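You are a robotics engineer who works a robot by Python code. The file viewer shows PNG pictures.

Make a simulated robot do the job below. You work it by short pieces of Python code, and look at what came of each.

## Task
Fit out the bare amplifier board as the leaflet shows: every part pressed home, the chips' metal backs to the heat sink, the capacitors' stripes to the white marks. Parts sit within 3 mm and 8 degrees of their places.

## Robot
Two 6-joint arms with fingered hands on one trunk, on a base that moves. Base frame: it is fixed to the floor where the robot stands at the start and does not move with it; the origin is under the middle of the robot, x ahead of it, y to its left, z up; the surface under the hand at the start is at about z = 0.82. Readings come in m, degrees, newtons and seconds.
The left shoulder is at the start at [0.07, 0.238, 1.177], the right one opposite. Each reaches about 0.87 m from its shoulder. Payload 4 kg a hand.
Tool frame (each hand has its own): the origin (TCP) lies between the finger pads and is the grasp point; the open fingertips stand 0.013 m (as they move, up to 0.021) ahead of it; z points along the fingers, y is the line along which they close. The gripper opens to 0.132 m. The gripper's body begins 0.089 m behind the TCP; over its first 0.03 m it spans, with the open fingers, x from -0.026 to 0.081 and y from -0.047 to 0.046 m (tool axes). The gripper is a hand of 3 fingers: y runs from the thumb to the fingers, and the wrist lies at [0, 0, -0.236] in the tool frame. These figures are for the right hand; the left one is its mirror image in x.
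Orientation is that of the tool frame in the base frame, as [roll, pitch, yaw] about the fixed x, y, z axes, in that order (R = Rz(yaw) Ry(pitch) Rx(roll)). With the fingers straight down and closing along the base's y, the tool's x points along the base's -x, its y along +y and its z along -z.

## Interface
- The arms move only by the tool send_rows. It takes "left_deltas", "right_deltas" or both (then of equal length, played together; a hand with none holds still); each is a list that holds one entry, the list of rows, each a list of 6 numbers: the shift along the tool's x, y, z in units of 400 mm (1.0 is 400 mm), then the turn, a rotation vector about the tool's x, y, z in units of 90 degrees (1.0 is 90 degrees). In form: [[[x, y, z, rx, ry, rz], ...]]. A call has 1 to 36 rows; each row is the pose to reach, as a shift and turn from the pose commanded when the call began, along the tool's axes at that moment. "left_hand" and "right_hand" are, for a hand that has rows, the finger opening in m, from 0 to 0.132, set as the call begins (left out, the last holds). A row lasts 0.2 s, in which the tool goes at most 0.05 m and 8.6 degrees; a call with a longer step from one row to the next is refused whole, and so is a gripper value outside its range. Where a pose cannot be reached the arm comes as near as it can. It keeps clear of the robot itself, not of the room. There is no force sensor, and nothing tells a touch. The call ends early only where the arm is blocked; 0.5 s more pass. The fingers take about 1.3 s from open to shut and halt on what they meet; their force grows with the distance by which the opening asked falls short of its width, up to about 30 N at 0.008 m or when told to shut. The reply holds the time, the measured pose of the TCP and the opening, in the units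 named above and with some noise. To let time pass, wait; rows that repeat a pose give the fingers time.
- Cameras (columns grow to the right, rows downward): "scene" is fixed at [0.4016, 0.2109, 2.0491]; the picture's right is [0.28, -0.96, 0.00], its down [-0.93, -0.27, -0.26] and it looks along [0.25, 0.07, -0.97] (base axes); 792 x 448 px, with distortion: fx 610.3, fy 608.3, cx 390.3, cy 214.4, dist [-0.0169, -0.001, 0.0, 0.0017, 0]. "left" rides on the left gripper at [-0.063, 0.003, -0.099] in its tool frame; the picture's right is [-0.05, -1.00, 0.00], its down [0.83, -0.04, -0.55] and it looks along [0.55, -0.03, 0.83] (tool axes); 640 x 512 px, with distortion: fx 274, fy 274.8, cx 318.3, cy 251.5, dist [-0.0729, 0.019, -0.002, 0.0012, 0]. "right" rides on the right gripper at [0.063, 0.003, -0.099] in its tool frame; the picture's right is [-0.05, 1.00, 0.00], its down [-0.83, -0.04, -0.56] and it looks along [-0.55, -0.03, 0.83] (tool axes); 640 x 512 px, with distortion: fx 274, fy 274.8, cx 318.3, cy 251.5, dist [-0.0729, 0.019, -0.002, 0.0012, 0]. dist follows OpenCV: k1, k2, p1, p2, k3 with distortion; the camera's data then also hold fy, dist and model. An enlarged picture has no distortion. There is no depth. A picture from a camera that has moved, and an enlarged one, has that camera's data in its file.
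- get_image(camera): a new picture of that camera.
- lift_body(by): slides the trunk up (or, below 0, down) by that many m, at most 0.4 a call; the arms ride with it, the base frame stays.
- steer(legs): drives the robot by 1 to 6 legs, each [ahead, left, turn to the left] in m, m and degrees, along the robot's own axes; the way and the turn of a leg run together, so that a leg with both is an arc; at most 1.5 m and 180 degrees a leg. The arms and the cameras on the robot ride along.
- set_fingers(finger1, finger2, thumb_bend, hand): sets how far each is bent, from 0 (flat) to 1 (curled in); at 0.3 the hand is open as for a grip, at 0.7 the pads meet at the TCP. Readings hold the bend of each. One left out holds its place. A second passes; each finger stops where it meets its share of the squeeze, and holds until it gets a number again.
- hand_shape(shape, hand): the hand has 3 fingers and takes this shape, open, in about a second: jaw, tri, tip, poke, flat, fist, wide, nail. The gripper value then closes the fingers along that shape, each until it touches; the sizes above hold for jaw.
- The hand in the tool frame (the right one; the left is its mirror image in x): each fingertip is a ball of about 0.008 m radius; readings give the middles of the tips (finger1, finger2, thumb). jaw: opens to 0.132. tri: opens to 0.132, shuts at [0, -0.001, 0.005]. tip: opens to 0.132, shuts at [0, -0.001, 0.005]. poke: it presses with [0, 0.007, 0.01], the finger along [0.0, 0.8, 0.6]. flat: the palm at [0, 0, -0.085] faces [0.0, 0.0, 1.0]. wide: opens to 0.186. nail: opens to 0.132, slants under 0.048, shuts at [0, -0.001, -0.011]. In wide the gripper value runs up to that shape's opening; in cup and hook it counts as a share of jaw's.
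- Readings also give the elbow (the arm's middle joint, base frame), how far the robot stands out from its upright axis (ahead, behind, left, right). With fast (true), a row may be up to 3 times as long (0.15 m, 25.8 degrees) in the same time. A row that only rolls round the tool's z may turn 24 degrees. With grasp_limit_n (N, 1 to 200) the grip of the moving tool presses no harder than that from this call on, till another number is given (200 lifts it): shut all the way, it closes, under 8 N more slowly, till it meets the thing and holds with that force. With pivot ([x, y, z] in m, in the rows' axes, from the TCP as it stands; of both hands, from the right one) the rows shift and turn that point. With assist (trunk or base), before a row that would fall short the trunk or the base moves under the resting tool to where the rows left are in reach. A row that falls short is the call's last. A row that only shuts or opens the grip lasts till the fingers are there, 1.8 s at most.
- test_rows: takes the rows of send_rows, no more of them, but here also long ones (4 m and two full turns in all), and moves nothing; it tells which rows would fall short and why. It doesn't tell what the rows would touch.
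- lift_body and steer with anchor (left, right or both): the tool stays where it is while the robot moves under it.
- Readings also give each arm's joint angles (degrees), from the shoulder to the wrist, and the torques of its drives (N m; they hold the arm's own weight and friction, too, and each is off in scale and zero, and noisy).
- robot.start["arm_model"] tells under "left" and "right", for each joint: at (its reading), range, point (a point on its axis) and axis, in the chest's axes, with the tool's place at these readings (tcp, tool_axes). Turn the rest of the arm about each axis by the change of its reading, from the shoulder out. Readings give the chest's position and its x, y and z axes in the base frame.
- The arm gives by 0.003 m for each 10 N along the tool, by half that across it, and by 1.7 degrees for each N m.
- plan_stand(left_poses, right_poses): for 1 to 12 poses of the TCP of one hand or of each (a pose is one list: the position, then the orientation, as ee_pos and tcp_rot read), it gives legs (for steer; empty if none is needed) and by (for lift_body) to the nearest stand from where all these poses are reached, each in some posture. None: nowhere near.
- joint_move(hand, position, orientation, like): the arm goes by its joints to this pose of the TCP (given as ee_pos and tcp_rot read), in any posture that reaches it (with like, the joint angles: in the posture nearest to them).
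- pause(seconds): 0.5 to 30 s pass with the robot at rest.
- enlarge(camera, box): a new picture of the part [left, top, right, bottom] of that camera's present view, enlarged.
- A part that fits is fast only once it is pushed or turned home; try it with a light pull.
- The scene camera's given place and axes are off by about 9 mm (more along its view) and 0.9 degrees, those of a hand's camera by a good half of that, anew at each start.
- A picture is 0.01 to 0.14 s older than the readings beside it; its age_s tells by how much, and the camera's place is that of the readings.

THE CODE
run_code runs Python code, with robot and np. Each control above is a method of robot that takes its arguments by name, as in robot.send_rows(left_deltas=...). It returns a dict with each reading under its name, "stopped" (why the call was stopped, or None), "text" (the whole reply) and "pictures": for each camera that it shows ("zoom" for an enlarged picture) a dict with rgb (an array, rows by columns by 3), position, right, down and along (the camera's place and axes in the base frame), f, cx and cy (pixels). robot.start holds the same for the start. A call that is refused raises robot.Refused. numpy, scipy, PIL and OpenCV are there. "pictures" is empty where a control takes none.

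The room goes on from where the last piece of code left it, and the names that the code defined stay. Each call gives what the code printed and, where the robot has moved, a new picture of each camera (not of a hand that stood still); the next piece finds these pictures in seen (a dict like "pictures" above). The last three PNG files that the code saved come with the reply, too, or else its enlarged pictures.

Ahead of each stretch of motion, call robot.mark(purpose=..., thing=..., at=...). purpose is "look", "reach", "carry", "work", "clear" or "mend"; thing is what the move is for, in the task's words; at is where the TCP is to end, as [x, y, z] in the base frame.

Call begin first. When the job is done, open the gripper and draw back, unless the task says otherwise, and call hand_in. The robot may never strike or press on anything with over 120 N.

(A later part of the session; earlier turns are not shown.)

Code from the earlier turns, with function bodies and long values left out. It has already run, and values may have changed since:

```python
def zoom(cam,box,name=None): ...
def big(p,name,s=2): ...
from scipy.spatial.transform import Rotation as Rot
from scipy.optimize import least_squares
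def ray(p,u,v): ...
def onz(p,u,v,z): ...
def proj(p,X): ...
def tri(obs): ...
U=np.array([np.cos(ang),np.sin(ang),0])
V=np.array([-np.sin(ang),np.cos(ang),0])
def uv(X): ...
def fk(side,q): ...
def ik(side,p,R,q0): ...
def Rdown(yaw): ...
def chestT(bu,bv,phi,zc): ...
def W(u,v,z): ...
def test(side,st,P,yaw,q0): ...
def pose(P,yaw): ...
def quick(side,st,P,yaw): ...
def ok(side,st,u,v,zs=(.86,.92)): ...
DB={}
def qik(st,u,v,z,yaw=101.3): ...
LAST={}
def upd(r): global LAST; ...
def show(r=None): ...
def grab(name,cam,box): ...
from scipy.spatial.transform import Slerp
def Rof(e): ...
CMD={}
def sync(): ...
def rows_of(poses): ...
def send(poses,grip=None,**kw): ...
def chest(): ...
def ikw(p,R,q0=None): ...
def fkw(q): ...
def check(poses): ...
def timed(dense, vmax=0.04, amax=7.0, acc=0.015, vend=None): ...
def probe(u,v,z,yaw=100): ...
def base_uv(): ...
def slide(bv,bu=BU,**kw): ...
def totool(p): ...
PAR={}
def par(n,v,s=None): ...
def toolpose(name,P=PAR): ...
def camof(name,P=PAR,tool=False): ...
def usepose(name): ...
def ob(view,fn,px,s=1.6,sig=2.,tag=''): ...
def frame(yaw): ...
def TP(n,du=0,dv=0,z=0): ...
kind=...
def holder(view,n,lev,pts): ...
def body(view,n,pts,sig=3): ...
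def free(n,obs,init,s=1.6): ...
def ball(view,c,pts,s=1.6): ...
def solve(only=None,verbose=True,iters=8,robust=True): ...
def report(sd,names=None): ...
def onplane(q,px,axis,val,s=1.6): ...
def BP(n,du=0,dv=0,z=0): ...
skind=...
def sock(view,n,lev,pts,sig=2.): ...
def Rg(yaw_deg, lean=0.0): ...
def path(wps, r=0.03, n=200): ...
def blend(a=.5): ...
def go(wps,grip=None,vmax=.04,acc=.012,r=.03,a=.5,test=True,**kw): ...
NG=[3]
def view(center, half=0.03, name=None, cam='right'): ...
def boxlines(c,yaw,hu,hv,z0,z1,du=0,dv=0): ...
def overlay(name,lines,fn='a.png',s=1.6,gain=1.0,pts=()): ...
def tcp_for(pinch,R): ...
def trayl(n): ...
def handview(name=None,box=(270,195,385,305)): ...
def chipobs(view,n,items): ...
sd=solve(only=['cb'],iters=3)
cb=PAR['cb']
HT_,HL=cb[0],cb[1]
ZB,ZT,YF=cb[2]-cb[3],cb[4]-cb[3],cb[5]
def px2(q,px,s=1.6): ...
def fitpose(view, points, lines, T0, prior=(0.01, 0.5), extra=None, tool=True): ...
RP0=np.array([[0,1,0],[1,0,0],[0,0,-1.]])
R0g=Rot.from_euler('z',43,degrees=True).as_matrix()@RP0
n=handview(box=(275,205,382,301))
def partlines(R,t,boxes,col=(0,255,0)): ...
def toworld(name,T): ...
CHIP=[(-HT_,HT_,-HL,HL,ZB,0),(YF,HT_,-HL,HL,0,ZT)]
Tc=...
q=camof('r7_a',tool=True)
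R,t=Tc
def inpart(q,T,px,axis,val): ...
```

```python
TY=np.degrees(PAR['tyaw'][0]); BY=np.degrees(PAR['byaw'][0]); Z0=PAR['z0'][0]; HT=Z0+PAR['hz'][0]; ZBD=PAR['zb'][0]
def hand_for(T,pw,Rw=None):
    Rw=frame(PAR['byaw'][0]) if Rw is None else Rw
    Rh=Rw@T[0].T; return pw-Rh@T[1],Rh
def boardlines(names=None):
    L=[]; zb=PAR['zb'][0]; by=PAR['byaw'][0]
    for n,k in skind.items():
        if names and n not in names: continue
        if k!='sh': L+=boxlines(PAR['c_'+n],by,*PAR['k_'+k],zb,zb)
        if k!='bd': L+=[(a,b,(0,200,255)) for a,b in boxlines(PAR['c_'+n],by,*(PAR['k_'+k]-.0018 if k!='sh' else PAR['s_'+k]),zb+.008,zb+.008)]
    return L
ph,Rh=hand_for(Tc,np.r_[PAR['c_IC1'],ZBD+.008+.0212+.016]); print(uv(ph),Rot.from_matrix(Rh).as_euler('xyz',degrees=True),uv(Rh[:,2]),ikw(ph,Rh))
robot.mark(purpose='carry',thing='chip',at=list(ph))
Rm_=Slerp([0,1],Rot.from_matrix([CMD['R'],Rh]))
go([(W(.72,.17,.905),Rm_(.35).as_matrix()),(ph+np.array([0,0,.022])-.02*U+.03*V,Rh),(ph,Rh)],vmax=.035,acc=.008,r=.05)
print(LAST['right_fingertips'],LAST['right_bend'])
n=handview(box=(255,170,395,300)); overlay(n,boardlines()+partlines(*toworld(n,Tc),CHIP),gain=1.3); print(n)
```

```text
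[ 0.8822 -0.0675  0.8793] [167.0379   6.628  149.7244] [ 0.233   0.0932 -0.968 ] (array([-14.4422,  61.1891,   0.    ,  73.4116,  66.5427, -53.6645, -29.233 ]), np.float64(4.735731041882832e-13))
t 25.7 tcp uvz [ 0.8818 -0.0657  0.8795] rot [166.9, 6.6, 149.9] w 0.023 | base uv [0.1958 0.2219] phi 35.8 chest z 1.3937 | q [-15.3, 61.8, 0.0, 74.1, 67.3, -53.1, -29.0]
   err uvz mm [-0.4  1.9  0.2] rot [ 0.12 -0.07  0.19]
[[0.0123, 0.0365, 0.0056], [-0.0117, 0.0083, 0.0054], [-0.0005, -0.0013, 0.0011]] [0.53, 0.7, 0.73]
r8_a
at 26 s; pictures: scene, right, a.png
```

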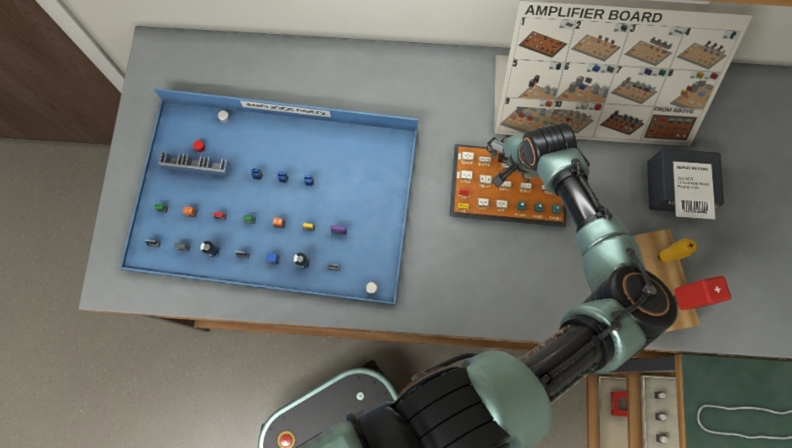

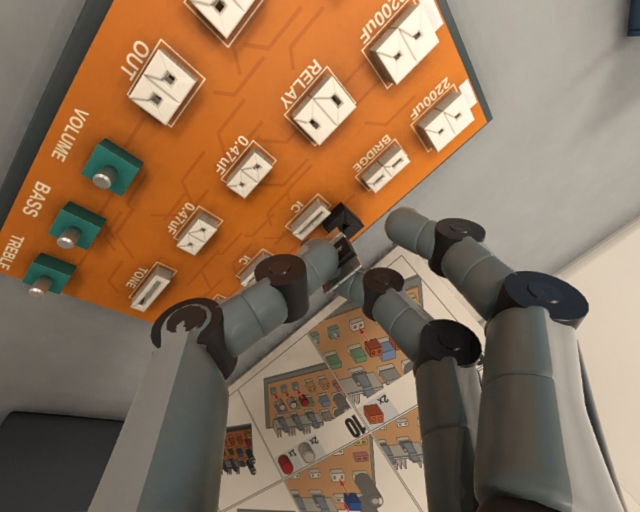

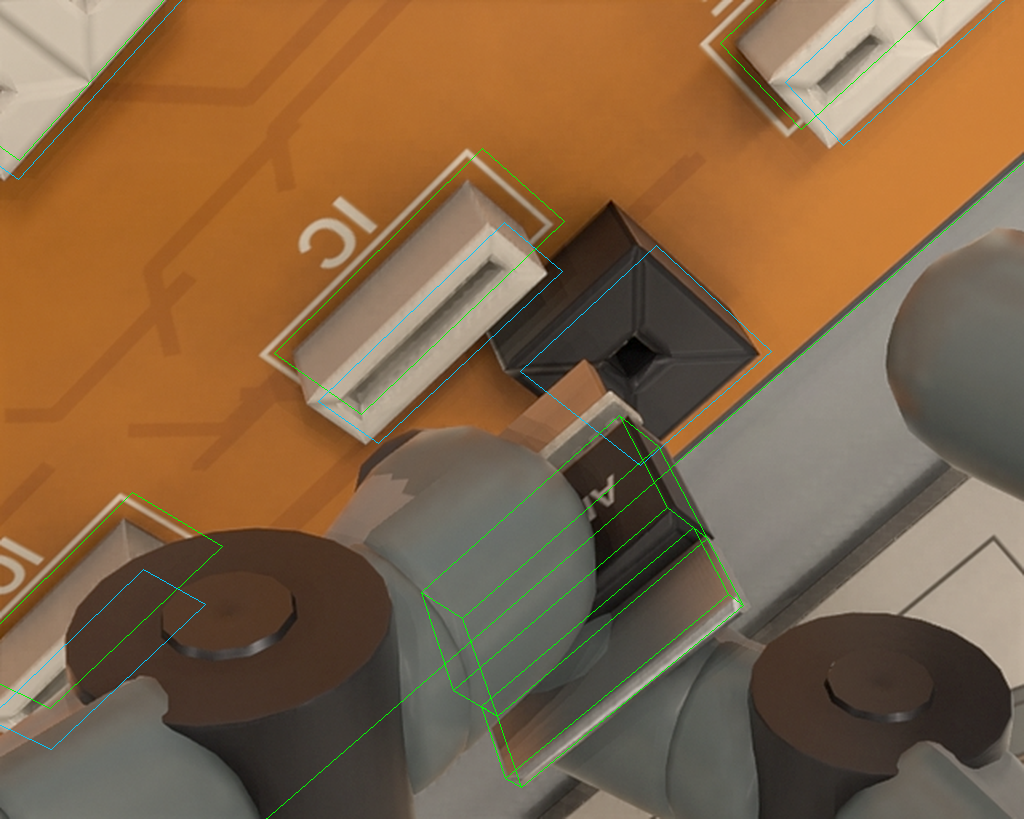

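```python
from scipy.ndimage import map_coordinates, gaussian_filter
F=frame(PAR['byaw'][0])[:2,:2]
for n in skind: print(n,(F.T@(PAR['c_'+n]-PAR['c_BD'])*1000).round(1),end='; ')
LAY=dict(IC1=(37,10),IC2=(37,-35),IC3=(37,-80),SH1=(54,20),SH2=(54,-90),FM1=(-4,10),FM2=(-4,-32),CP1=(50,92),CP2=(8,92),BR=(46,56),RL=(2,52),TN=(-4,-80),F3=(-30,94),F1=(-60,94),O1=(-48,54),O2=(-48,16),K1=(-48,-24),K2=(-48,-60),K3=(-48,-96))
SILK={k:PAR['k_'+k].copy() for k in set(skind.values()) if k not in('sh','bd')}
BO=np.r_[np.mean([PAR['c_'+n]-F@np.array(LAY[n])/1000 for n in skind if n in LAY],0),ZBD]; BF=frame(PAR['byaw'][0])
def B(n,z=0,du=0,dv=0): return BO+BF@np.array([LAY[n][0]/1000+du,LAY[n][1]/1000+dv,z])
def silk_samples():
    S=[]
    for n,k in skind.items():
        if k in('sh','bd'): continue
        hu,hv=SILK[k]
        for s_ in (-1,1):
            for t in np.linspace(-.85,.85,9): S.append((n,0,s_,B(n,0,s_*hu,t*hv),BF[:,0]*s_))
            for t in np.linspace(-.75,.75,5): S.append((n,1,s_,B(n,0,t*hu,s_*hv),BF[:,1]*s_))
    return S
def ridge(name,q,S,rng):
    a=DB[name]['rgb'].astype(float); H,Wd=a.shape[:2]; ts=np.arange(-rng-.0009,rng+.00091,.00005); out=[]
    for i,(n,ax,s_,X,N) in enumerate(S):
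        if (X-q['position'])@q['along']<.03: continue
        px=proj(q,X+ts[:,None]*N)
        if px.min()<2 or px[:,0].max()>Wd-3 or px[:,1].max()>H-3: continue
        if np.linalg.norm(px[-1]-px[0])/(ts[-1]-ts[0])<2200: continue
        c=np.stack([map_coordinates(a[...,j],[px[:,1],px[:,0]],order=1) for j in range(3)],1)
        w=gaussian_filter(c[:,2],2.5); org=(c[:,0]>1.75*c[:,2])&(c[:,0]>1.3*c[:,1])&(c[:,0]>60)
        k=15; sc=w[k:-k]-np.maximum(w[:-2*k],w[2*k:]); sc=sc*(org[:-2*k]&org[2*k:]); j=np.argmax(sc)
        if sc[j]<40: continue
        seg=w[j:j+2*k+1]; seg=np.maximum(seg-(seg.max()+max(seg[0],seg[-1]))/2,0); t=(ts[j:j+2*k+1]*seg).sum()/seg.sum()
        out.append((i,proj(q,X+t*N)[0]))
    return out
def locate(names,verbose=True):
    g=names[0].split('_')[0]; PAR['d'+g]=PAR.get('d'+g,np.zeros(6)); S=silk_samples()
    for rng in (.003,.0012,.0006):
        M=[(nm,ridge(nm,camof(nm),S,rng)) for nm in names]
        def f(x):
            P=dict(PAR); P['d'+g]=x; r=[]
            for nm,m in M:
                if not m: continue
                q=camof(nm,P); px=np.array([p for _,p in m]); X=np.array([S[i][3] for i,_ in m]); N=np.array([S[i][4] for i,_ in m])
                d=((px[:,0:1]-q['cx'])/q['f'])*q['right']+((px[:,1:2]-q['cy'])/q['f'])*q['down']+q['along']
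                Y=q['position']+d*((BO[2]-q['position'][2])/d[:,2:3]); r.append(((Y-X)*N).sum(1)/.00015)
            return np.concatenate(r+[x/np.array([.0012]*3+[.003]*3)])
        s=least_squares(f,PAR['d'+g],loss='soft_l1',x_scale=[.001]*3+[.003]*3); PAR['d'+g]=s.x
    r=s.fun[:-6]; sdv=np.sqrt(np.diag(np.linalg.inv(s.jac.T@s.jac)))
    t,R=toolpose(names[0])
    if verbose: print('   located: n',len(r),'rms mm',round(np.sqrt((r**2).mean())*.15,2),'d',(uv(s.x[:3])*1000).round(1),np.degrees(uv(s.x[3:])).round(2),'sd',(sdv[:3]*1000).round(2),'tcp',(uv(t)*1000).round(1))
    locate.last=([S[i][:3] for nm,m in M for i,_ in m],r*.15)
    return t,R
def shots(extra=True):
    NG[0]+=1; g='r%d'%NG[0]; names=[handview(g+'_a',(255,170,395,300))]
    if extra:
        for i,b in enumerate([(60,0,330,216),(310,0,580,216),(40,150,260,326)]): grab(g+'_t%d'%i,'right',list(b)); names.append(g+'_t%d'%i)
    return names
def boardlines(names=None):
    L=[]
    for n,k in skind.items():
        if k=='bd' or (names and n not in names): continue
        if k!='sh': L+=boxlines(B(n),PAR['byaw'][0],*SILK[k],BO[2],BO[2])
        L+=[(a,b,(0,200,255)) for a,b in boxlines(B(n),PAR['byaw'][0],*(SILK[k]-.0018 if k!='sh' else PAR['s_'+k]),BO[2]+.008,BO[2]+.008)]
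    return L
names=shots(); t,R=locate(names)
import collections; acc=collections.defaultdict(list)
for k,r in zip(*locate.last): acc[k].append(r)
print({k:(round(float(np.median(v)),2),len(v)) for k,v in acc.items()})
Tc2=fitpose(names[0],[((-HT_,HL,ZB),(620,417)),((HT_,HL,0),(711,538)),((YF,HL,ZT),(733,599)),((YF,-HL,ZT),(505,777)),((HT_,-HL,ZT),(523,786))],[],Tc,prior=(.001,.02))
Rw,pw=toworld(names[0],Tc); print('chip rel socket mm',(BF.T@(pw+Rw@[0,0,-.0212]-B('IC1'))*1000).round(1),np.degrees(Rot.from_matrix(BF.T@Rw).as_rotvec()).round(1))
overlay(names[0],boardlines()+partlines(Rw,pw,CHIP+[(-.0005,.0005,-.008,.008,-.0212,-.014)]),gain=1.3)
```

```text
IC1 [36.8  9.9]; IC2 [ 36.7 -35.1]; IC3 [ 36.8 -80. ]; SH1 [53.8 19.9]; SH2 [ 53.8 -90.1]; FM1 [-3.7  9.9]; FM2 [ -3.8 -32.1]; CP1 [50.1 92. ]; CP2 [ 8.1 91.9]; BR [46.2 56. ]; RL [ 2.2 51.9]; TN [ -3.8 -80.1]; F3 [-30.   93.9]; F1 [-60.   93.8]; O1 [-47.8  53.9]; O2 [-47.8  15.9]; BD [0. 0.];    located: n 216 rms mm 0.12 d [0.4 1.1 0.8] [ 0.07 -0.1  -0.09] sd [0.08 0.04 0.05] tcp [882.2 -64.6 880.3]
{('IC1', 0, -1): (0.11, 16), ('IC1', 1, -1): (-0.11, 2), ('IC1', 0, 1): (-0.17, 2), ('IC1', 1, 1): (-0.08, 14), ('IC2', 0, -1): (0.14, 12), ('IC2', 1, 1): (-0.19, 4), ('BR', 0, -1): (-0.02, 10), ('BR', 1, -1): (-0.12, 7), ('FM1', 0, -1): (-0.12, 17), ('FM1', 1, -1): (-0.11, 2), ('FM1', 0, 1): (0.06, 1), ('FM1', 1, 1): (-0.07, 5), ('FM2', 0, -1): (-0.12, 11), ('FM2', 1, 1): (-0.1, 7), ('RL', 0, -1): (0.1, 12), ('RL', 1, -1): (-0.12, 3), ('O1', 1, -1): (-0.15, 2), ('O1', 0, 1): (0.1, 7), ('O2', 0, -1): (-0.07, 9), ('O2', 0, 1): (0.08, 9), ('O2', 1, 1): (-0.01, 5), ('CP1', 0, -1): (-0.01, 9), ('CP1', 1, -1): (-0.25, 5), ('CP1', 0, 1): (0.57, 1), ('CP1', 1, 1): (0.07, 1), ('CP2', 0, -1): (0.14, 8), ('CP2', 1, -1): (-0.21, 5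), ('CP2', 0, 1): (0.39, 1), ('CP2', 1, 1): (-0.01, 1), ('BR', 1, 1): (0.02, 3), ('RL', 1, 1): (-0.01, 1), ('IC2', 1, -1): (0.11, 1), ('IC3', 0, -1): (0.16, 2), ('IC3', 1, 1): (-0.26, 3), ('FM2', 1, -1): (-0.08, 1), ('FM2', 0, 1): (0.06, 1), ('TN', 0, -1): (0.04, 9), ('TN', 1, -1): (0.08, 1), ('TN', 0, 1): (0.19, 1), ('TN', 1, 1): (0.02, 5)}
res [ 0.9 -0.6 -0.6  0.9 -0.6 -1.   0.7  0.4 -0.4  0.4 -0.1  0.1  0.1  0.4  0.6  0.8]
t mm [-4.   6.7 -0.6] sd [0.3 0.1 0.4] rot sd [0.7 0.7 0.6]
chip rel socket mm [-0.2  3.1 25. ] [ 0.2 -0.2  0.1]
at 26 s; pictures: a.png
```

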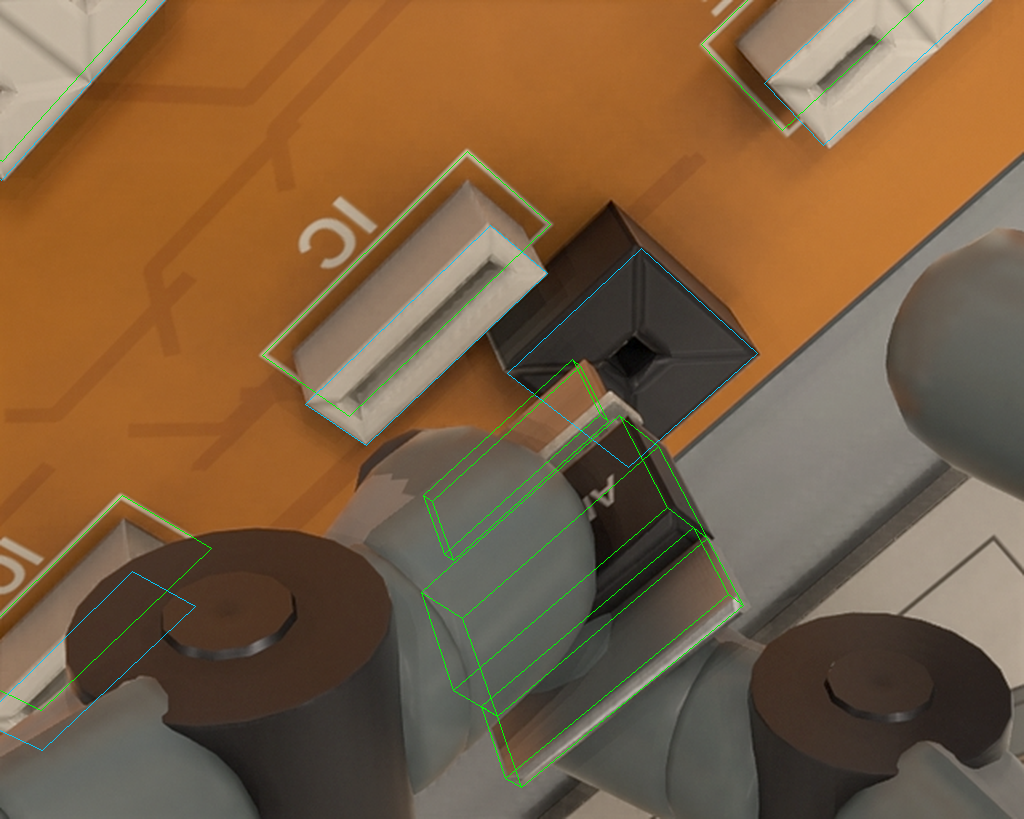

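```python
SILK={k:v+np.array([0,-.0001]) for k,v in SILK.items()}
def rel(name,T,sock_,tipz):
    Rw,pw=toworld(name,T); e=BF.T@(pw+Rw@[0,0,tipz]-B(sock_)); rv=Rot.from_matrix(BF.T@Rw).as_rotvec()
    print('   tip rel socket mm',(e*1000).round(1),'rot',np.degrees(rv).round(1)); return e,rv
def tq(): print('   torques',LAST['right_joint torques'],'tips',LAST['right_fingertips'])
e,rv=rel(names[0],Tc,'IC1',-.0212); tq()
d=BF@np.array([-e[0],-e[1],0]); dz=np.array([0,0,.0085-e[2]])
robot.mark(purpose='carry',thing='chip',at=list(CMD['p']+d+dz))
go([(CMD['p']+d+dz*.55,CMD['R']),(CMD['p']+d+dz,CMD['R'])],vmax=.007,acc=.003,a=0,r=.004); tq()
names=shots(); locate(names); e,rv=rel(names[0],Tc,'IC1',-.0212)
CHIPB=CHIP+[(-.0005,.0005,-.008,.008,-.0212,-.014)]
grab(names[0][:-1]+'z','right',[290,205,376,275]); overlay(names[0][:-1]+'z',boardlines(['IC1'])+partlines(*toworld(names[0],Tc),CHIPB),gain=1.3)
```

```text
tip rel socket mm [-0.2  3.1 25. ] rot [ 0.2 -0.2  0.1]
   torques [3.62, 13.45, -0.31, 2.04, -0.13, 0.23, 0.1] tips [[0.0123, 0.0365, 0.0056], [-0.0117, 0.0083, 0.0054], [-0.0005, -0.0013, 0.0011]]
t 27.0 tcp uvz [ 0.8834 -0.0691  0.8639] rot [166.9, 6.5, 149.9] w 0.023 | base uv [0.1958 0.2219] phi 35.8 chest z 1.3937 | q [-12.3, 58.5, 0.0, 70.1, 65.6, -53.4, -32.6]
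   err uvz mm [1.2 0.5 1. ] rot [0.13 0.04 0.1 ]
   torques [4.49, 12.79, -0.32, 1.81, -0.12, 0.05, 0.02] tips [[0.0123, 0.0365, 0.0056], [-0.0117, 0.0083, 0.0054], [-0.0005, -0.0013, 0.0011]]
   located: n 175 rms mm 0.1 d [0.6 0.2 0.4] [-0.04 -0.28 -0.08] sd [0.06 0.03 0.05] tcp [884.  -69.  864.3]
   tip rel socket mm [ 1.6 -1.4  9.1] rot [ 0.1 -0.3  0.1]
at 27 s; pictures: scene, right, a.png
```

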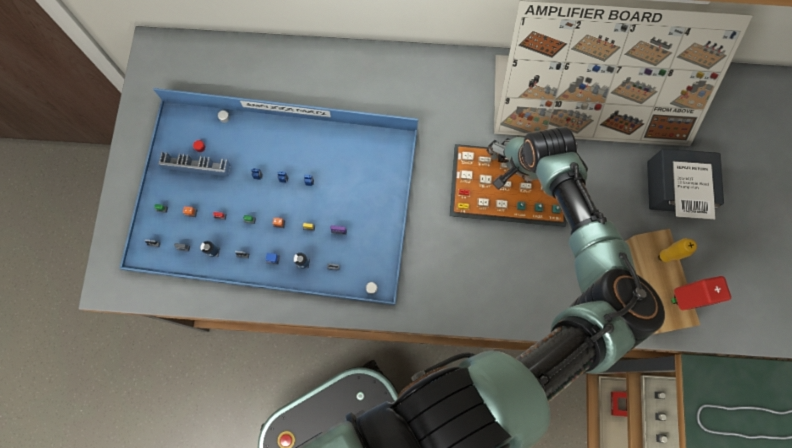

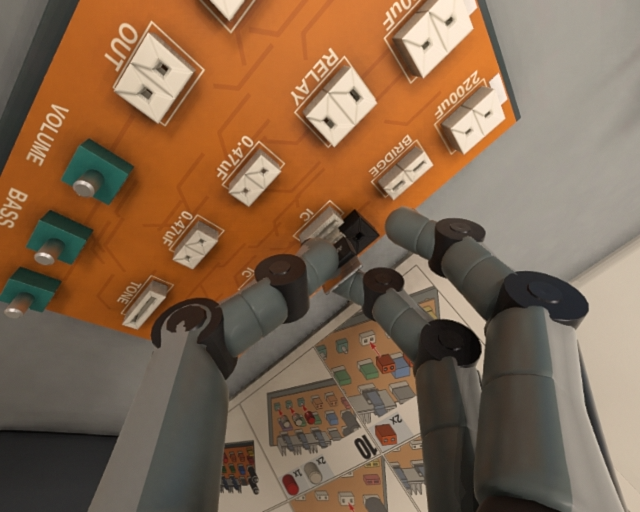

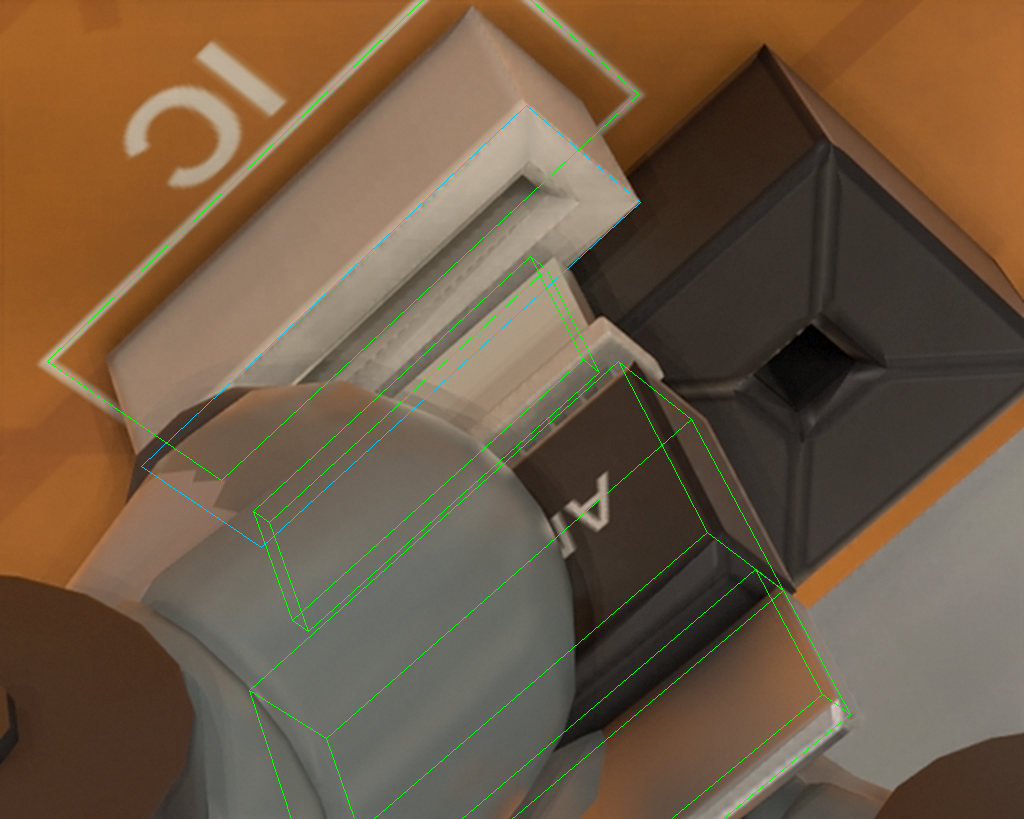

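```python
d=BF@np.array([-e[0],-e[1],0]); p=CMD['p']; R=CMD['R']; Z=np.array([0,0,1.])
robot.mark(purpose='work',thing='chip',at=list(p+d-Z*.008))
send([(p+d,R),(p+d-Z*.001,R),(p+d-Z*.003,R),(p+d-Z*.0055,R),(p+d-Z*.008,R)]); tq()
def look(T,sock_,tipz,boxes,box=(290,205,376,275),gain=1.3,fn='a.png'):
    names=shots(); locate(names); e,rv=rel(names[0],T,sock_,tipz); z=names[0][:-1]+'z'
    grab(z,'right',list(box)); overlay(z,boardlines([sock_])+partlines(*toworld(z,T),boxes),fn,gain=gain); print('   view',z); return e,rv,z
e,rv,zv=look(Tc,'IC1',-.0212,CHIPB)
```

```text
t 28.4 tcp uvz [ 0.8815 -0.0694  0.8588] rot [166.8, 6.5, 150.0] w 0.0227 | base uv [0.1958 0.2219] phi 35.8 chest z 1.3942 | q [-11.7, 57.5, 0.0, 69.3, 64.7, -53.3, -33.3]
   err uvz mm [ 0.9 -1.1  3.9] rot [ 0.2  -0.03  0.21]
   torques [3.82, 10.64, -0.08, 1.91, -0.12, 0.24, 0.1] tips [[0.0123, 0.0365, 0.0056], [-0.0117, 0.0083, 0.0054], [0.0003, -0.0001, 0.0004]]
   located: n 163 rms mm 0.1 d [0.7 0.9 1. ] [-0.15 -0.15 -0.11] sd [0.05 0.03 0.05] tcp [882.2 -68.5 859.8]
   tip rel socket mm [-0.2 -0.9  4.6] rot [ 0.1 -0.2  0.2]
   view r11_z
at 28 s; pictures: scene, right, a.png
```

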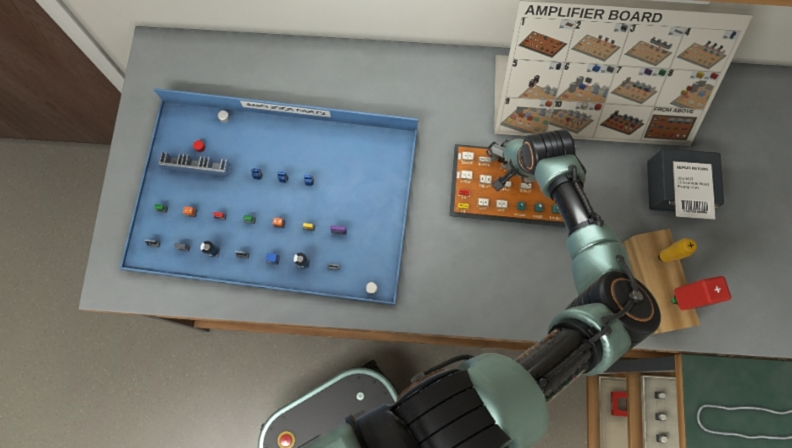

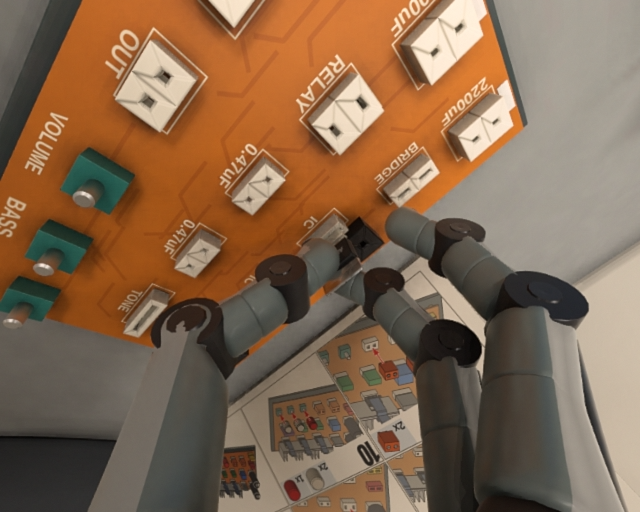

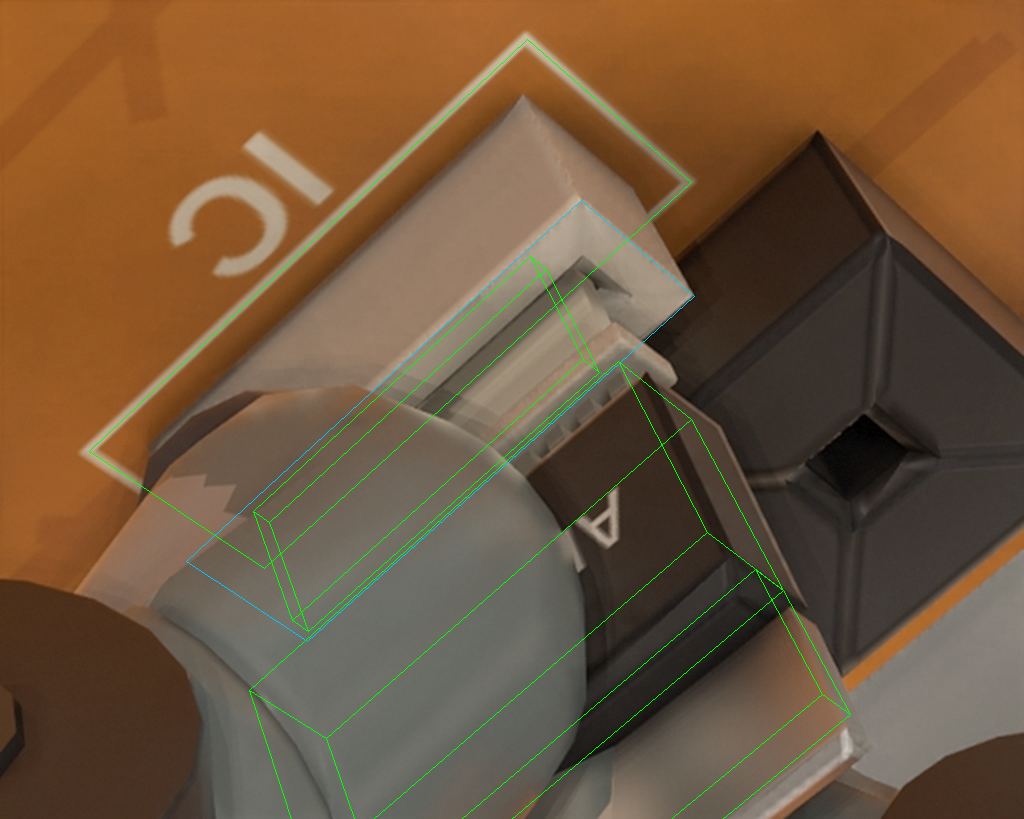

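```python
Tc3=fitpose(zv,[((-HT_,HL,ZB),(648,372)),((HT_,HL,ZB),(718,428)),((HT_,HL,0),(806,607)),((YF,HL,ZT),(846,729)),((HT_,HL,ZT),(871,748))],[((-HT_,-HL,ZB),(-HT_,HL,ZB),(528,474)),((HT_,-HL,ZT),(HT_,HL,ZT),(775,818))],Tc,prior=(.0015,.06))
rel(zv,Tc3,'IC1',-.0212)
Rw,pw=toworld(zv,Tc3); q=camof(zv); TB=(BF,B('IC1'))
print('slot corner',[inpart(q,TB,(582,256),2,z) for z in (.005,.006)],[inpart(q,TB,(632,297),2,z) for z in (.005,.006)])
grab(zv+'2','right',[318,212,361,247]); overlay(zv+'2',[],gain=1.3)
```

```text
res [-0.2  0.1  0.2 -0.6  0.6  2.4 -0.7 -0.9  0.3 -0.9  0.7 -0.5 -0.7  0.6  0.3 -0.2  1.   0.2]
t mm [-4.9  7.4 -0.3] sd [0.6 0.1 0.9] rot sd [0.4 0.7 0.8]
   tip rel socket mm [0.3 0.2 4.5] rot [3.  2.  0.5]
slot corner [array([0.6442, 8.5847, 5.    ]), array([-0.1213,  8.8287,  6.    ])] [array([3.9437, 8.5934, 5.    ]), array([3.1457, 8.8373, 6.    ])]
at 28 s; pictures: a.png
```

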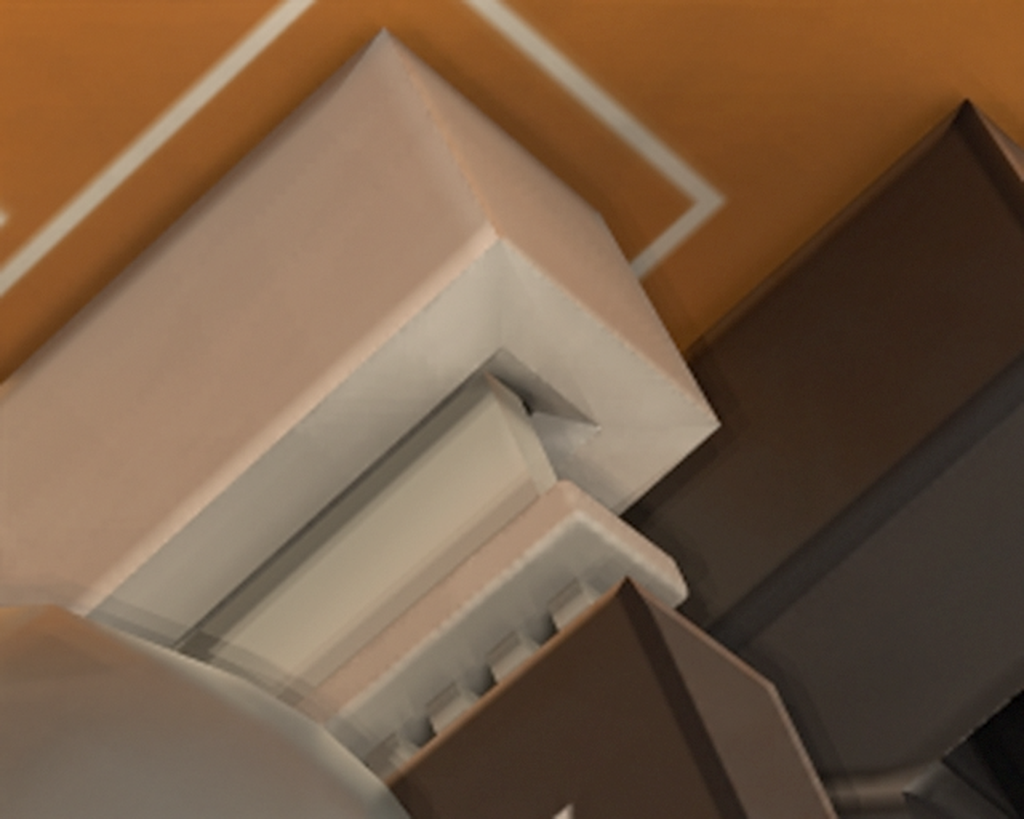

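```python
p=CMD['p']; R=CMD['R']; d=BF@np.array([0,.0004,0])
robot.mark(purpose='work',thing='chip',at=list(p-Z*.005))
send([(p+d-Z*k,R) for k in (.0015,.003,.0045,.0055,.0055)]); tq()
e,rv,zv=look(Tc3,'IC1',-.0212,CHIPB)
```

```text
t 29.4 tcp uvz [ 0.8808 -0.0686  0.8541] rot [166.6, 6.8, 149.9] w 0.0227 | base uv [0.1958 0.2219] phi 35.8 chest z 1.3936 | q [-11.1, 56.5, 0.0, 68.5, 63.9, -53.1, -33.8]
   err uvz mm [ 0.3 -0.7  4.7] rot [ 0.15 -0.38  0.13]
   torques [2.66, 8.56, -0.33, 1.12, 0.04, -0.03, 0.02] tips [[0.0123, 0.0365, 0.0056], [-0.0124, 0.009, 0.0053], [0.0003, -0.0001, 0.0004]]
   located: n 157 rms mm 0.09 d [0.9 0.6 1.4] [-0.14 -0.02 -0.11] sd [0.04 0.03 0.04] tcp [881.7 -68.  855.5]
   tip rel socket mm [-0.1  0.7  0.2] rot [3.  1.8 0.4]
   view r12_z
at 29 s; pictures: scene, right, a.png
```

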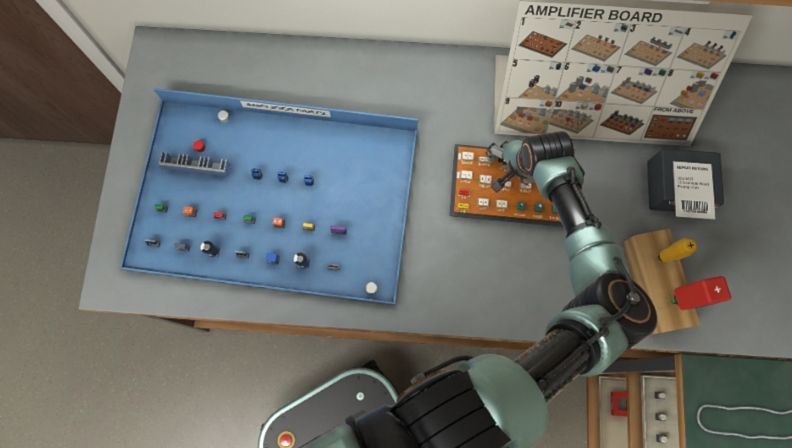

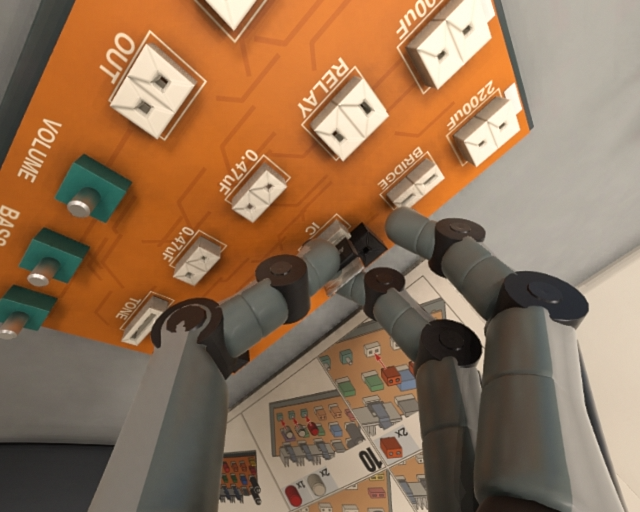

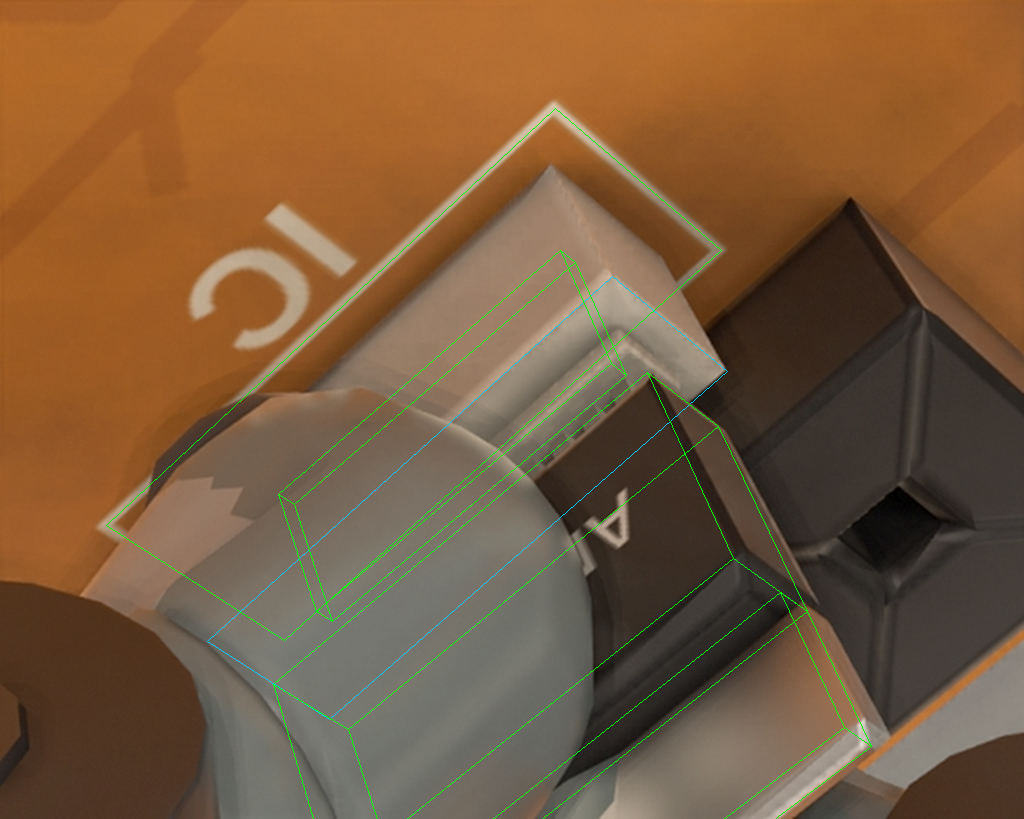

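```python
def jac(q=None):
    q=LAST['right_joint angles'] if q is None else q; p0=fkw(q)[0]; J=[]
    for i in (0,1,3,4,5):
        q2=np.array(q,float); q2[i]+=.01; J.append((fkw(q2)[0]-p0)/np.radians(.01))
    return np.array(J)
def force(t0):
    dt=(np.array(LAST['right_joint torques'])-np.array(t0))[[0,1,3,4,5]]; w=np.array([1,1,1.5,3,3])
    Fv=np.linalg.lstsq(jac()*w[:,None],dt*w,rcond=None)[0]; print('   hand pushes with uvz N',uv(Fv).round(1)); return Fv
T_free=[4.1,13.1,-0.32,1.9,-0.12,0.1,0.05]; force(T_free)
p=CMD['p']; R=CMD['R']
send([(p-Z*.002,R),(p-Z*.002,R)]); force(T_free)
names=shots(); locate(names); rel(names[0],Tc3,'IC1',-.0212)
send([(p+Z*k,R) for k in (.002,.005,.0068,.0068)]); force(T_free); tq()
e,rv,zv=look(Tc3,'IC1',-.0212,[])
```

```text
hand pushes with uvz N [  2.2   2.1 -11.2]
t 29.9 tcp uvz [ 0.8808 -0.0687  0.8536] rot [166.7, 6.9, 150.0] w 0.0226 | base uv [0.1958 0.2219] phi 35.8 chest z 1.395 | q [-10.8, 56.3, 0.0, 68.3, 63.7, -53.1, -34.0]
   err uvz mm [ 0.2 -0.8  6.2] rot [ 0.01 -0.39  0.22]
   hand pushes with uvz N [  3.1   3.  -14.6]
   located: n 159 rms mm 0.09 d [0.8 0.7 1.4] [-0.05 -0.11 -0.17] sd [0.04 0.03 0.05] tcp [881.7 -68.1 855. ]
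   tip rel socket mm [-0.1  0.6 -0.3] rot [2.9 1.7 0.4]
t 30.8 tcp uvz [ 0.8818 -0.0678  0.8555] rot [166.8, 6.6, 150.0] w 0.0231 | base uv [0.1959 0.2219] phi 35.8 chest z 1.3937 | q [-11.8, 57.2, 0.0, 69.5, 64.4, -53.2, -33.1]
   err uvz mm [ 1.2  0.1 -0.7] rot [ 0.14 -0.1   0.21]
   hand pushes with uvz N [ 0.6  1.2 -1.7]
   torques [4.56, 12.21, -0.2, 1.99, 0.1, 0.17, 0.09] tips [[0.0123, 0.0365, 0.0056], [-0.0124, 0.009, 0.0053], [-0.0003, 0.0001, 0.0007]]
   located: n 160 rms mm 0.09 d [0.  0.1 0.9] [-0.06 -0.01 -0.15] sd [0.04 0.03 0.05] tcp [881.8 -67.7 856.4]
   tip rel socket mm [-0.  1.  1.] rot [3.1 2.1 0.4]
   view r14_z
at 31 s; pictures: scene, a.png
```

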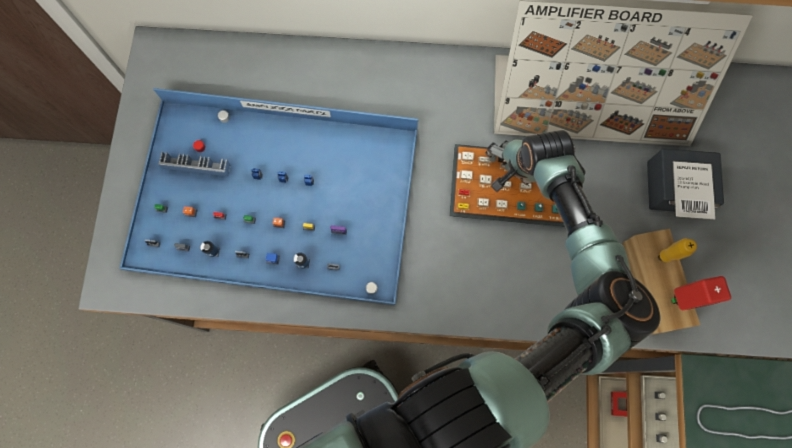

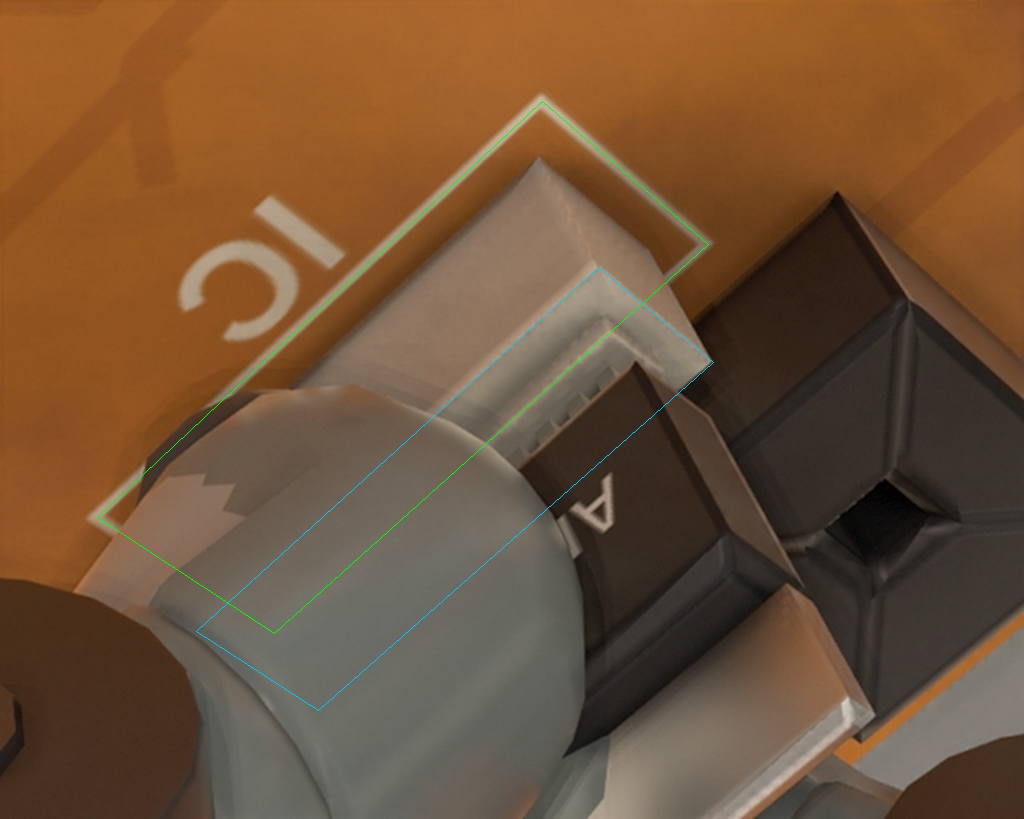

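```python
p=CMD['p']; R=CMD['R']
send([(p+Z*.0025,R),(p+Z*.0025,R)]); force(T_free); tq()
e,rv,zv=look(Tc3,'IC1',-.0212,[])
Tw=fitpose(zv,[],[],(BF,B('IC1',.022)),tool=False) if 0 else None
overlay(zv,partlines(BF,B('IC1',.0222),CHIP),gain=1.3)
```

```text
t 31.4 tcp uvz [ 0.8815 -0.0676  0.8577] rot [167.1, 6.3, 149.9] w 0.0231 | base uv [0.1959 0.2219] phi 35.8 chest z 1.3926 | q [-11.8, 57.4, 0.0, 69.7, 64.4, -53.5, -32.7]
   err uvz mm [ 1.   0.3 -1. ] rot [0.11 0.32 0.07]
   hand pushes with uvz N [1.  1.2 5.2]
   torques [6.39, 15.18, -0.36, 3.29, 0.08, 0.74, 0.07] tips [[0.0123, 0.0365, 0.0056], [-0.0117, 0.008, 0.0052], [0.0004, -0.0013, 0.0014]]
   located: n 159 rms mm 0.1 d [ 0.7  0.3 -0.4] [ 0.02 -0.14 -0.12] sd [0.04 0.03 0.05] tcp [882.3 -67.3 857.3]
   tip rel socket mm [0.3 1.4 1.9] rot [3.1 2.4 0.3]
   view r15_z
at 31 s; pictures: scene, a.png
```

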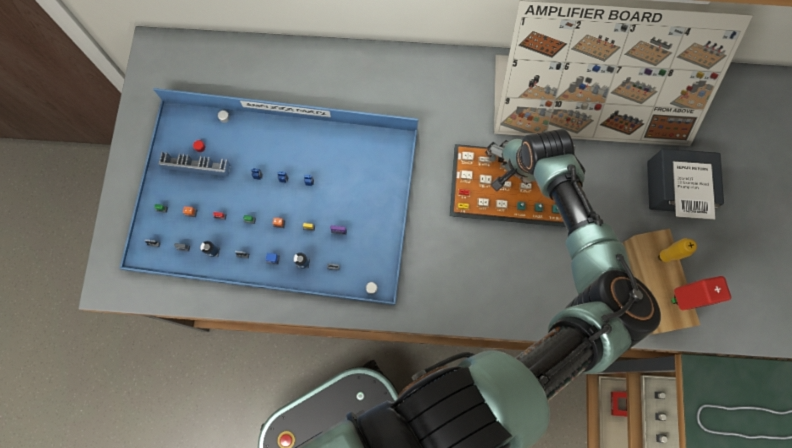

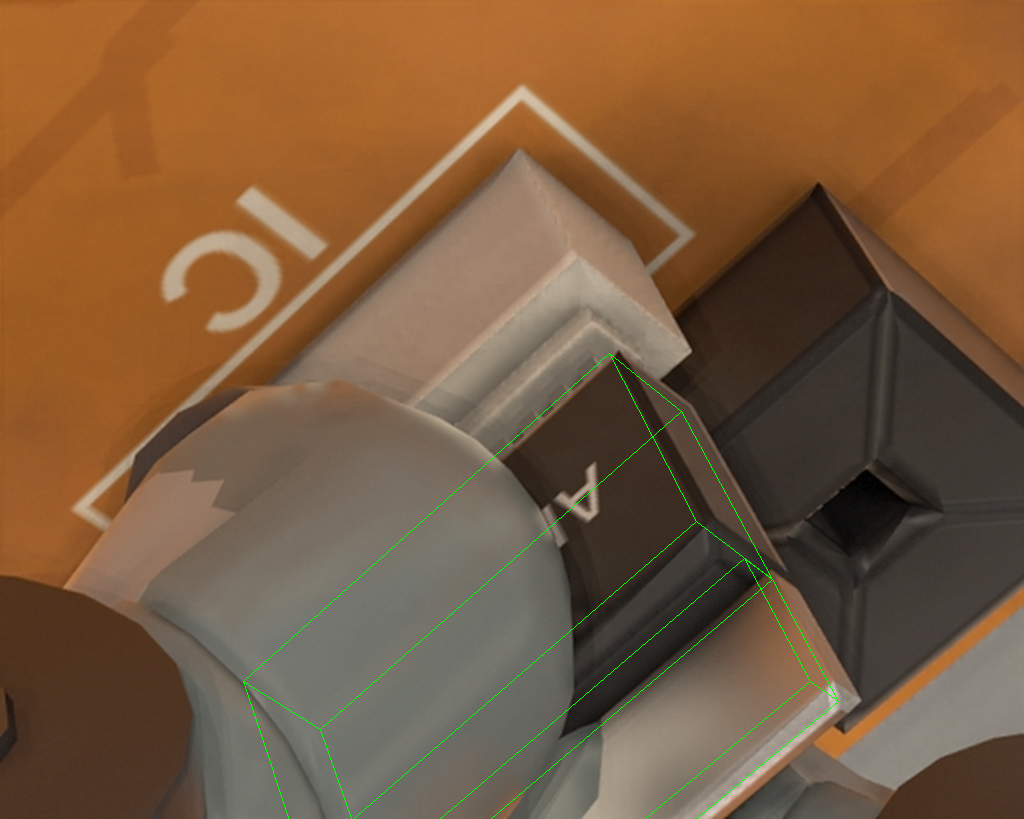

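```python
def tray_samples(q):
    S=[]; Ft=frame(PAR['tyaw'][0]); o=q['position']
    for n,k in kind.items():
        if k=='cap': continue
        h=PAR['h_'+k]; c=np.r_[PAR['c_'+n],0]; loc=Ft.T@(o-c)
        for ax in (0,1):
            for s_ in (-1,1):
                vis=s_*loc[ax]>h[ax]; z=Z0 if vis else HT     # outline: foot of a face we see, top of one we do not
                for t in np.linspace(-.8,.8,7 if ax==0 else 4):
                    x=np.zeros(3); x[ax]=s_*h[ax]; x[1-ax]=t*h[1-ax]; x[2]=z
                    S.append((n,ax,s_,c+Ft@x,Ft[:,ax]*s_))
    return S
def tedge(name,q,S,rng):
    a=gaussian_filter(DB[name]['rgb'].astype(float),(.7,.7,0)); H,Wd=a.shape[:2]; ts=np.arange(-rng-.0006,rng+.00061,.00005); out=[]
    for i,(n,ax,s_,X,N) in enumerate(S):
        if (X-q['position'])@q['along']<.03: continue
        px=proj(q,X+ts[:,None]*N)
        if px.min()<2 or px[:,0].max()>Wd-3 or px[:,1].max()>H-3: continue
        if np.linalg.norm(px[-1]-px[0])/(ts[-1]-ts[0])<2200: continue
        c=np.stack([map_coordinates(a[...,j],[px[:,1],px[:,0]],order=1) for j in range(3)],1)
        bl=(c[:,2]-c[:,0])/(c[:,2]+c[:,0]+1); gray=(np.abs(c[:,1]-c[:,0])<12)&(np.abs(c[:,2]-c[:,1])<18)&(c[:,1]<150)
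        k=10; g=gaussian_filter(c[:,2]-c[:,0],2); gr=np.gradient(g)[k:-k]
        okk=gray[:-2*k]&(bl[2*k:]>.13)&(bl[2*k:]<.36); sc=gr*okk; j=np.argmax(sc)
        if sc[j]<1.2: continue
        lo,hi=max(j-5,0),min(j+6,len(gr)); w=np.maximum(gr[lo:hi],0)**2; t=(ts[k:-k][lo:hi]*w).sum()/w.sum()
        out.append((i,proj(q,X+t*N)[0]))
    return out
def locate_tray(names,verbose=True,store=True):
    g=names[0].split('_')[0]; PAR['d'+g]=PAR.get('d'+g,np.zeros(6)); S=tray_samples(camof(names[0]))
    for rng in (.003,.0012,.0007):
        M=[(nm,tedge(nm,camof(nm),S,rng)) for nm in names]
        def f(x):
            P=dict(PAR); P['d'+g]=x; r=[]
            for nm,m in M:
                if not m: continue
                q=camof(nm,P); px=np.array([p for _,p in m]); X=np.array([S[i][3] for i,_ in m]); N=np.array([S[i][4] for i,_ in m])
                d=((px[:,0:1]-q['cx'])/q['f'])*q['right']+((px[:,1:2]-q['cy'])/q['f'])*q['down']+q['along']
                Y=q['position']+d*((X[:,2:3]-q['position'][2])/d[:,2:3]); r.append(((Y-X)*N).sum(1)/.0003)
            return np.concatenate(r+[x/np.array([.0012]*3+[.002]*3)])
        s=least_squares(f,PAR['d'+g],loss='soft_l1',x_scale=[.001]*3+[.003]*3); PAR['d'+g]=s.x
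    r=s.fun[:-6]; sdv=np.sqrt(np.diag(np.linalg.inv(s.jac.T@s.jac))); t,R=toolpose(names[0])
    keys=[S[i][:3] for nm,m in M for i,_ in m]; acc=collections.defaultdict(list)
    for k,x in zip(keys,r*.3): acc[k].append(x)
    locate_tray.res={k:(round(float(np.median(v)),2),len(v)) for k,v in acc.items()}
    if verbose: print('   tray: n',len(r),'rms mm',round(np.sqrt((r**2).mean())*.3,2),'d',(uv(s.x[:3])*1000).round(1),np.degrees(uv(s.x[3:])).round(2),'sd',(sdv[:3]*1000).round(2),'tcp',(uv(t)*1000).round(1))
    return t,R
def tshots():
    NG[0]+=1; g='r%d'%NG[0]; names=[handview(g+'_a',(245,150,405,290))]
    for i,b in enumerate([(230,0,400,150),(380,0,580,160),(380,130,560,290),(90,0,260,230)]): grab(g+'_t%d'%i,'right',list(b)); names.append(g+'_t%d'%i)
    return names
robot.mark(purpose='clear',thing='chip',at=list(CMD['p']+Z*.05))
p=CMD['p']-Z*.0015; R=CMD['R']
send([(p,R),(p,R)],grip=.034,grasp_limit_n=6)
Rp=Rg(TY,4); Rh_=Slerp([0,1],Rot.from_matrix([R,Rp]))
go([(p+Z*.03,R),(W(.80,.06,.925),Rh_(.5).as_matrix()),(W(.652,.262,.915),Rp)],r=.04)
robot.mark(purpose='reach',thing='chip',at=list(np.r_[PAR['c_chip2'],.848]))
slide(.41)
G=tcp_for(np.r_[PAR['c_chip2'],HT+.0095],Rp)
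go([(G+Z*.045,Rp),(G+Z*.022,Rp)],grip=.024,vmax=.025,acc=.008,r=.01,a=0)
names=tshots(); t,R=locate_tray(names); print(locate_tray.res); overlay(names[0],trayl('chip2'),gain=1.3)
```

```text
t 32.9 tcp uvz [ 0.8803 -0.0672  0.8573] rot [166.8, 6.4, 149.9] w 0.0403 | base uv [0.1958 0.2219] phi 35.8 chest z 1.3933 | q [-11.9, 57.3, 0.0, 69.8, 64.4, -53.3, -32.7]
   err uvz mm [-0.3  0.7  0.1] rot [0.27 0.05 0.11]
t 36.8 tcp uvz [0.6536 0.259  0.9166] rot [176.0, 0.2, 100.0] w 0.0357 | base uv [0.1958 0.2219] phi 35.8 chest z 1.3928 | q [-4.8, -2.3, 0.0, 115.0, -5.0, -106.9, 35.1]
   err uvz mm [ 1.6 -3.   1.6] rot [-0.2   0.    0.08]
t 39.0 tcp uvz [0.6554 0.451  0.9164] rot [176.0, 0.2, 99.9] w 0.0357 | base uv [0.1992 0.4144] phi 35.8 chest z 1.3939 | q [-4.9, -2.3, 0.0, 115.0, -4.9, -106.8, 35.2]
t 40.5 tcp uvz [0.6491 0.4579 0.8669] rot [176.0, 0.3, 99.9] w 0.023 | base uv [0.1991 0.4143] phi 35.8 chest z 1.3936 | q [-6.6, -4.2, 0.0, 107.6, -6.7, -97.8, 35.3]
   err uvz mm [ 1.3  1.1 -1.4] rot [-0.3   0.01 -0.02]
   tray: n 47 rms mm 0.13 d [-0.2  1.8 -0.1] [ 0.07 -0.01 -0.05] sd [0.1  0.16 0.24] tcp [648.9 459.7 866.8]
{('chip2', 0, -1): (-0.05, 11), ('chip2', 0, 1): (0.01, 7), ('chip2', 1, -1): (0.13, 2), ('chip2', 1, 1): (0.05, 6), ('f3', 0, -1): (0.09, 7), ('f3', 1, -1): (-0.06, 4), ('f3', 1, 1): (0.17, 4), ('g2', 0, -1): (-0.09, 1), ('g2', 0, 1): (-0.26, 1), ('g2', 1, 1): (-0.32, 4)}
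at 40 s; pictures: scene, right, left, a.png
```

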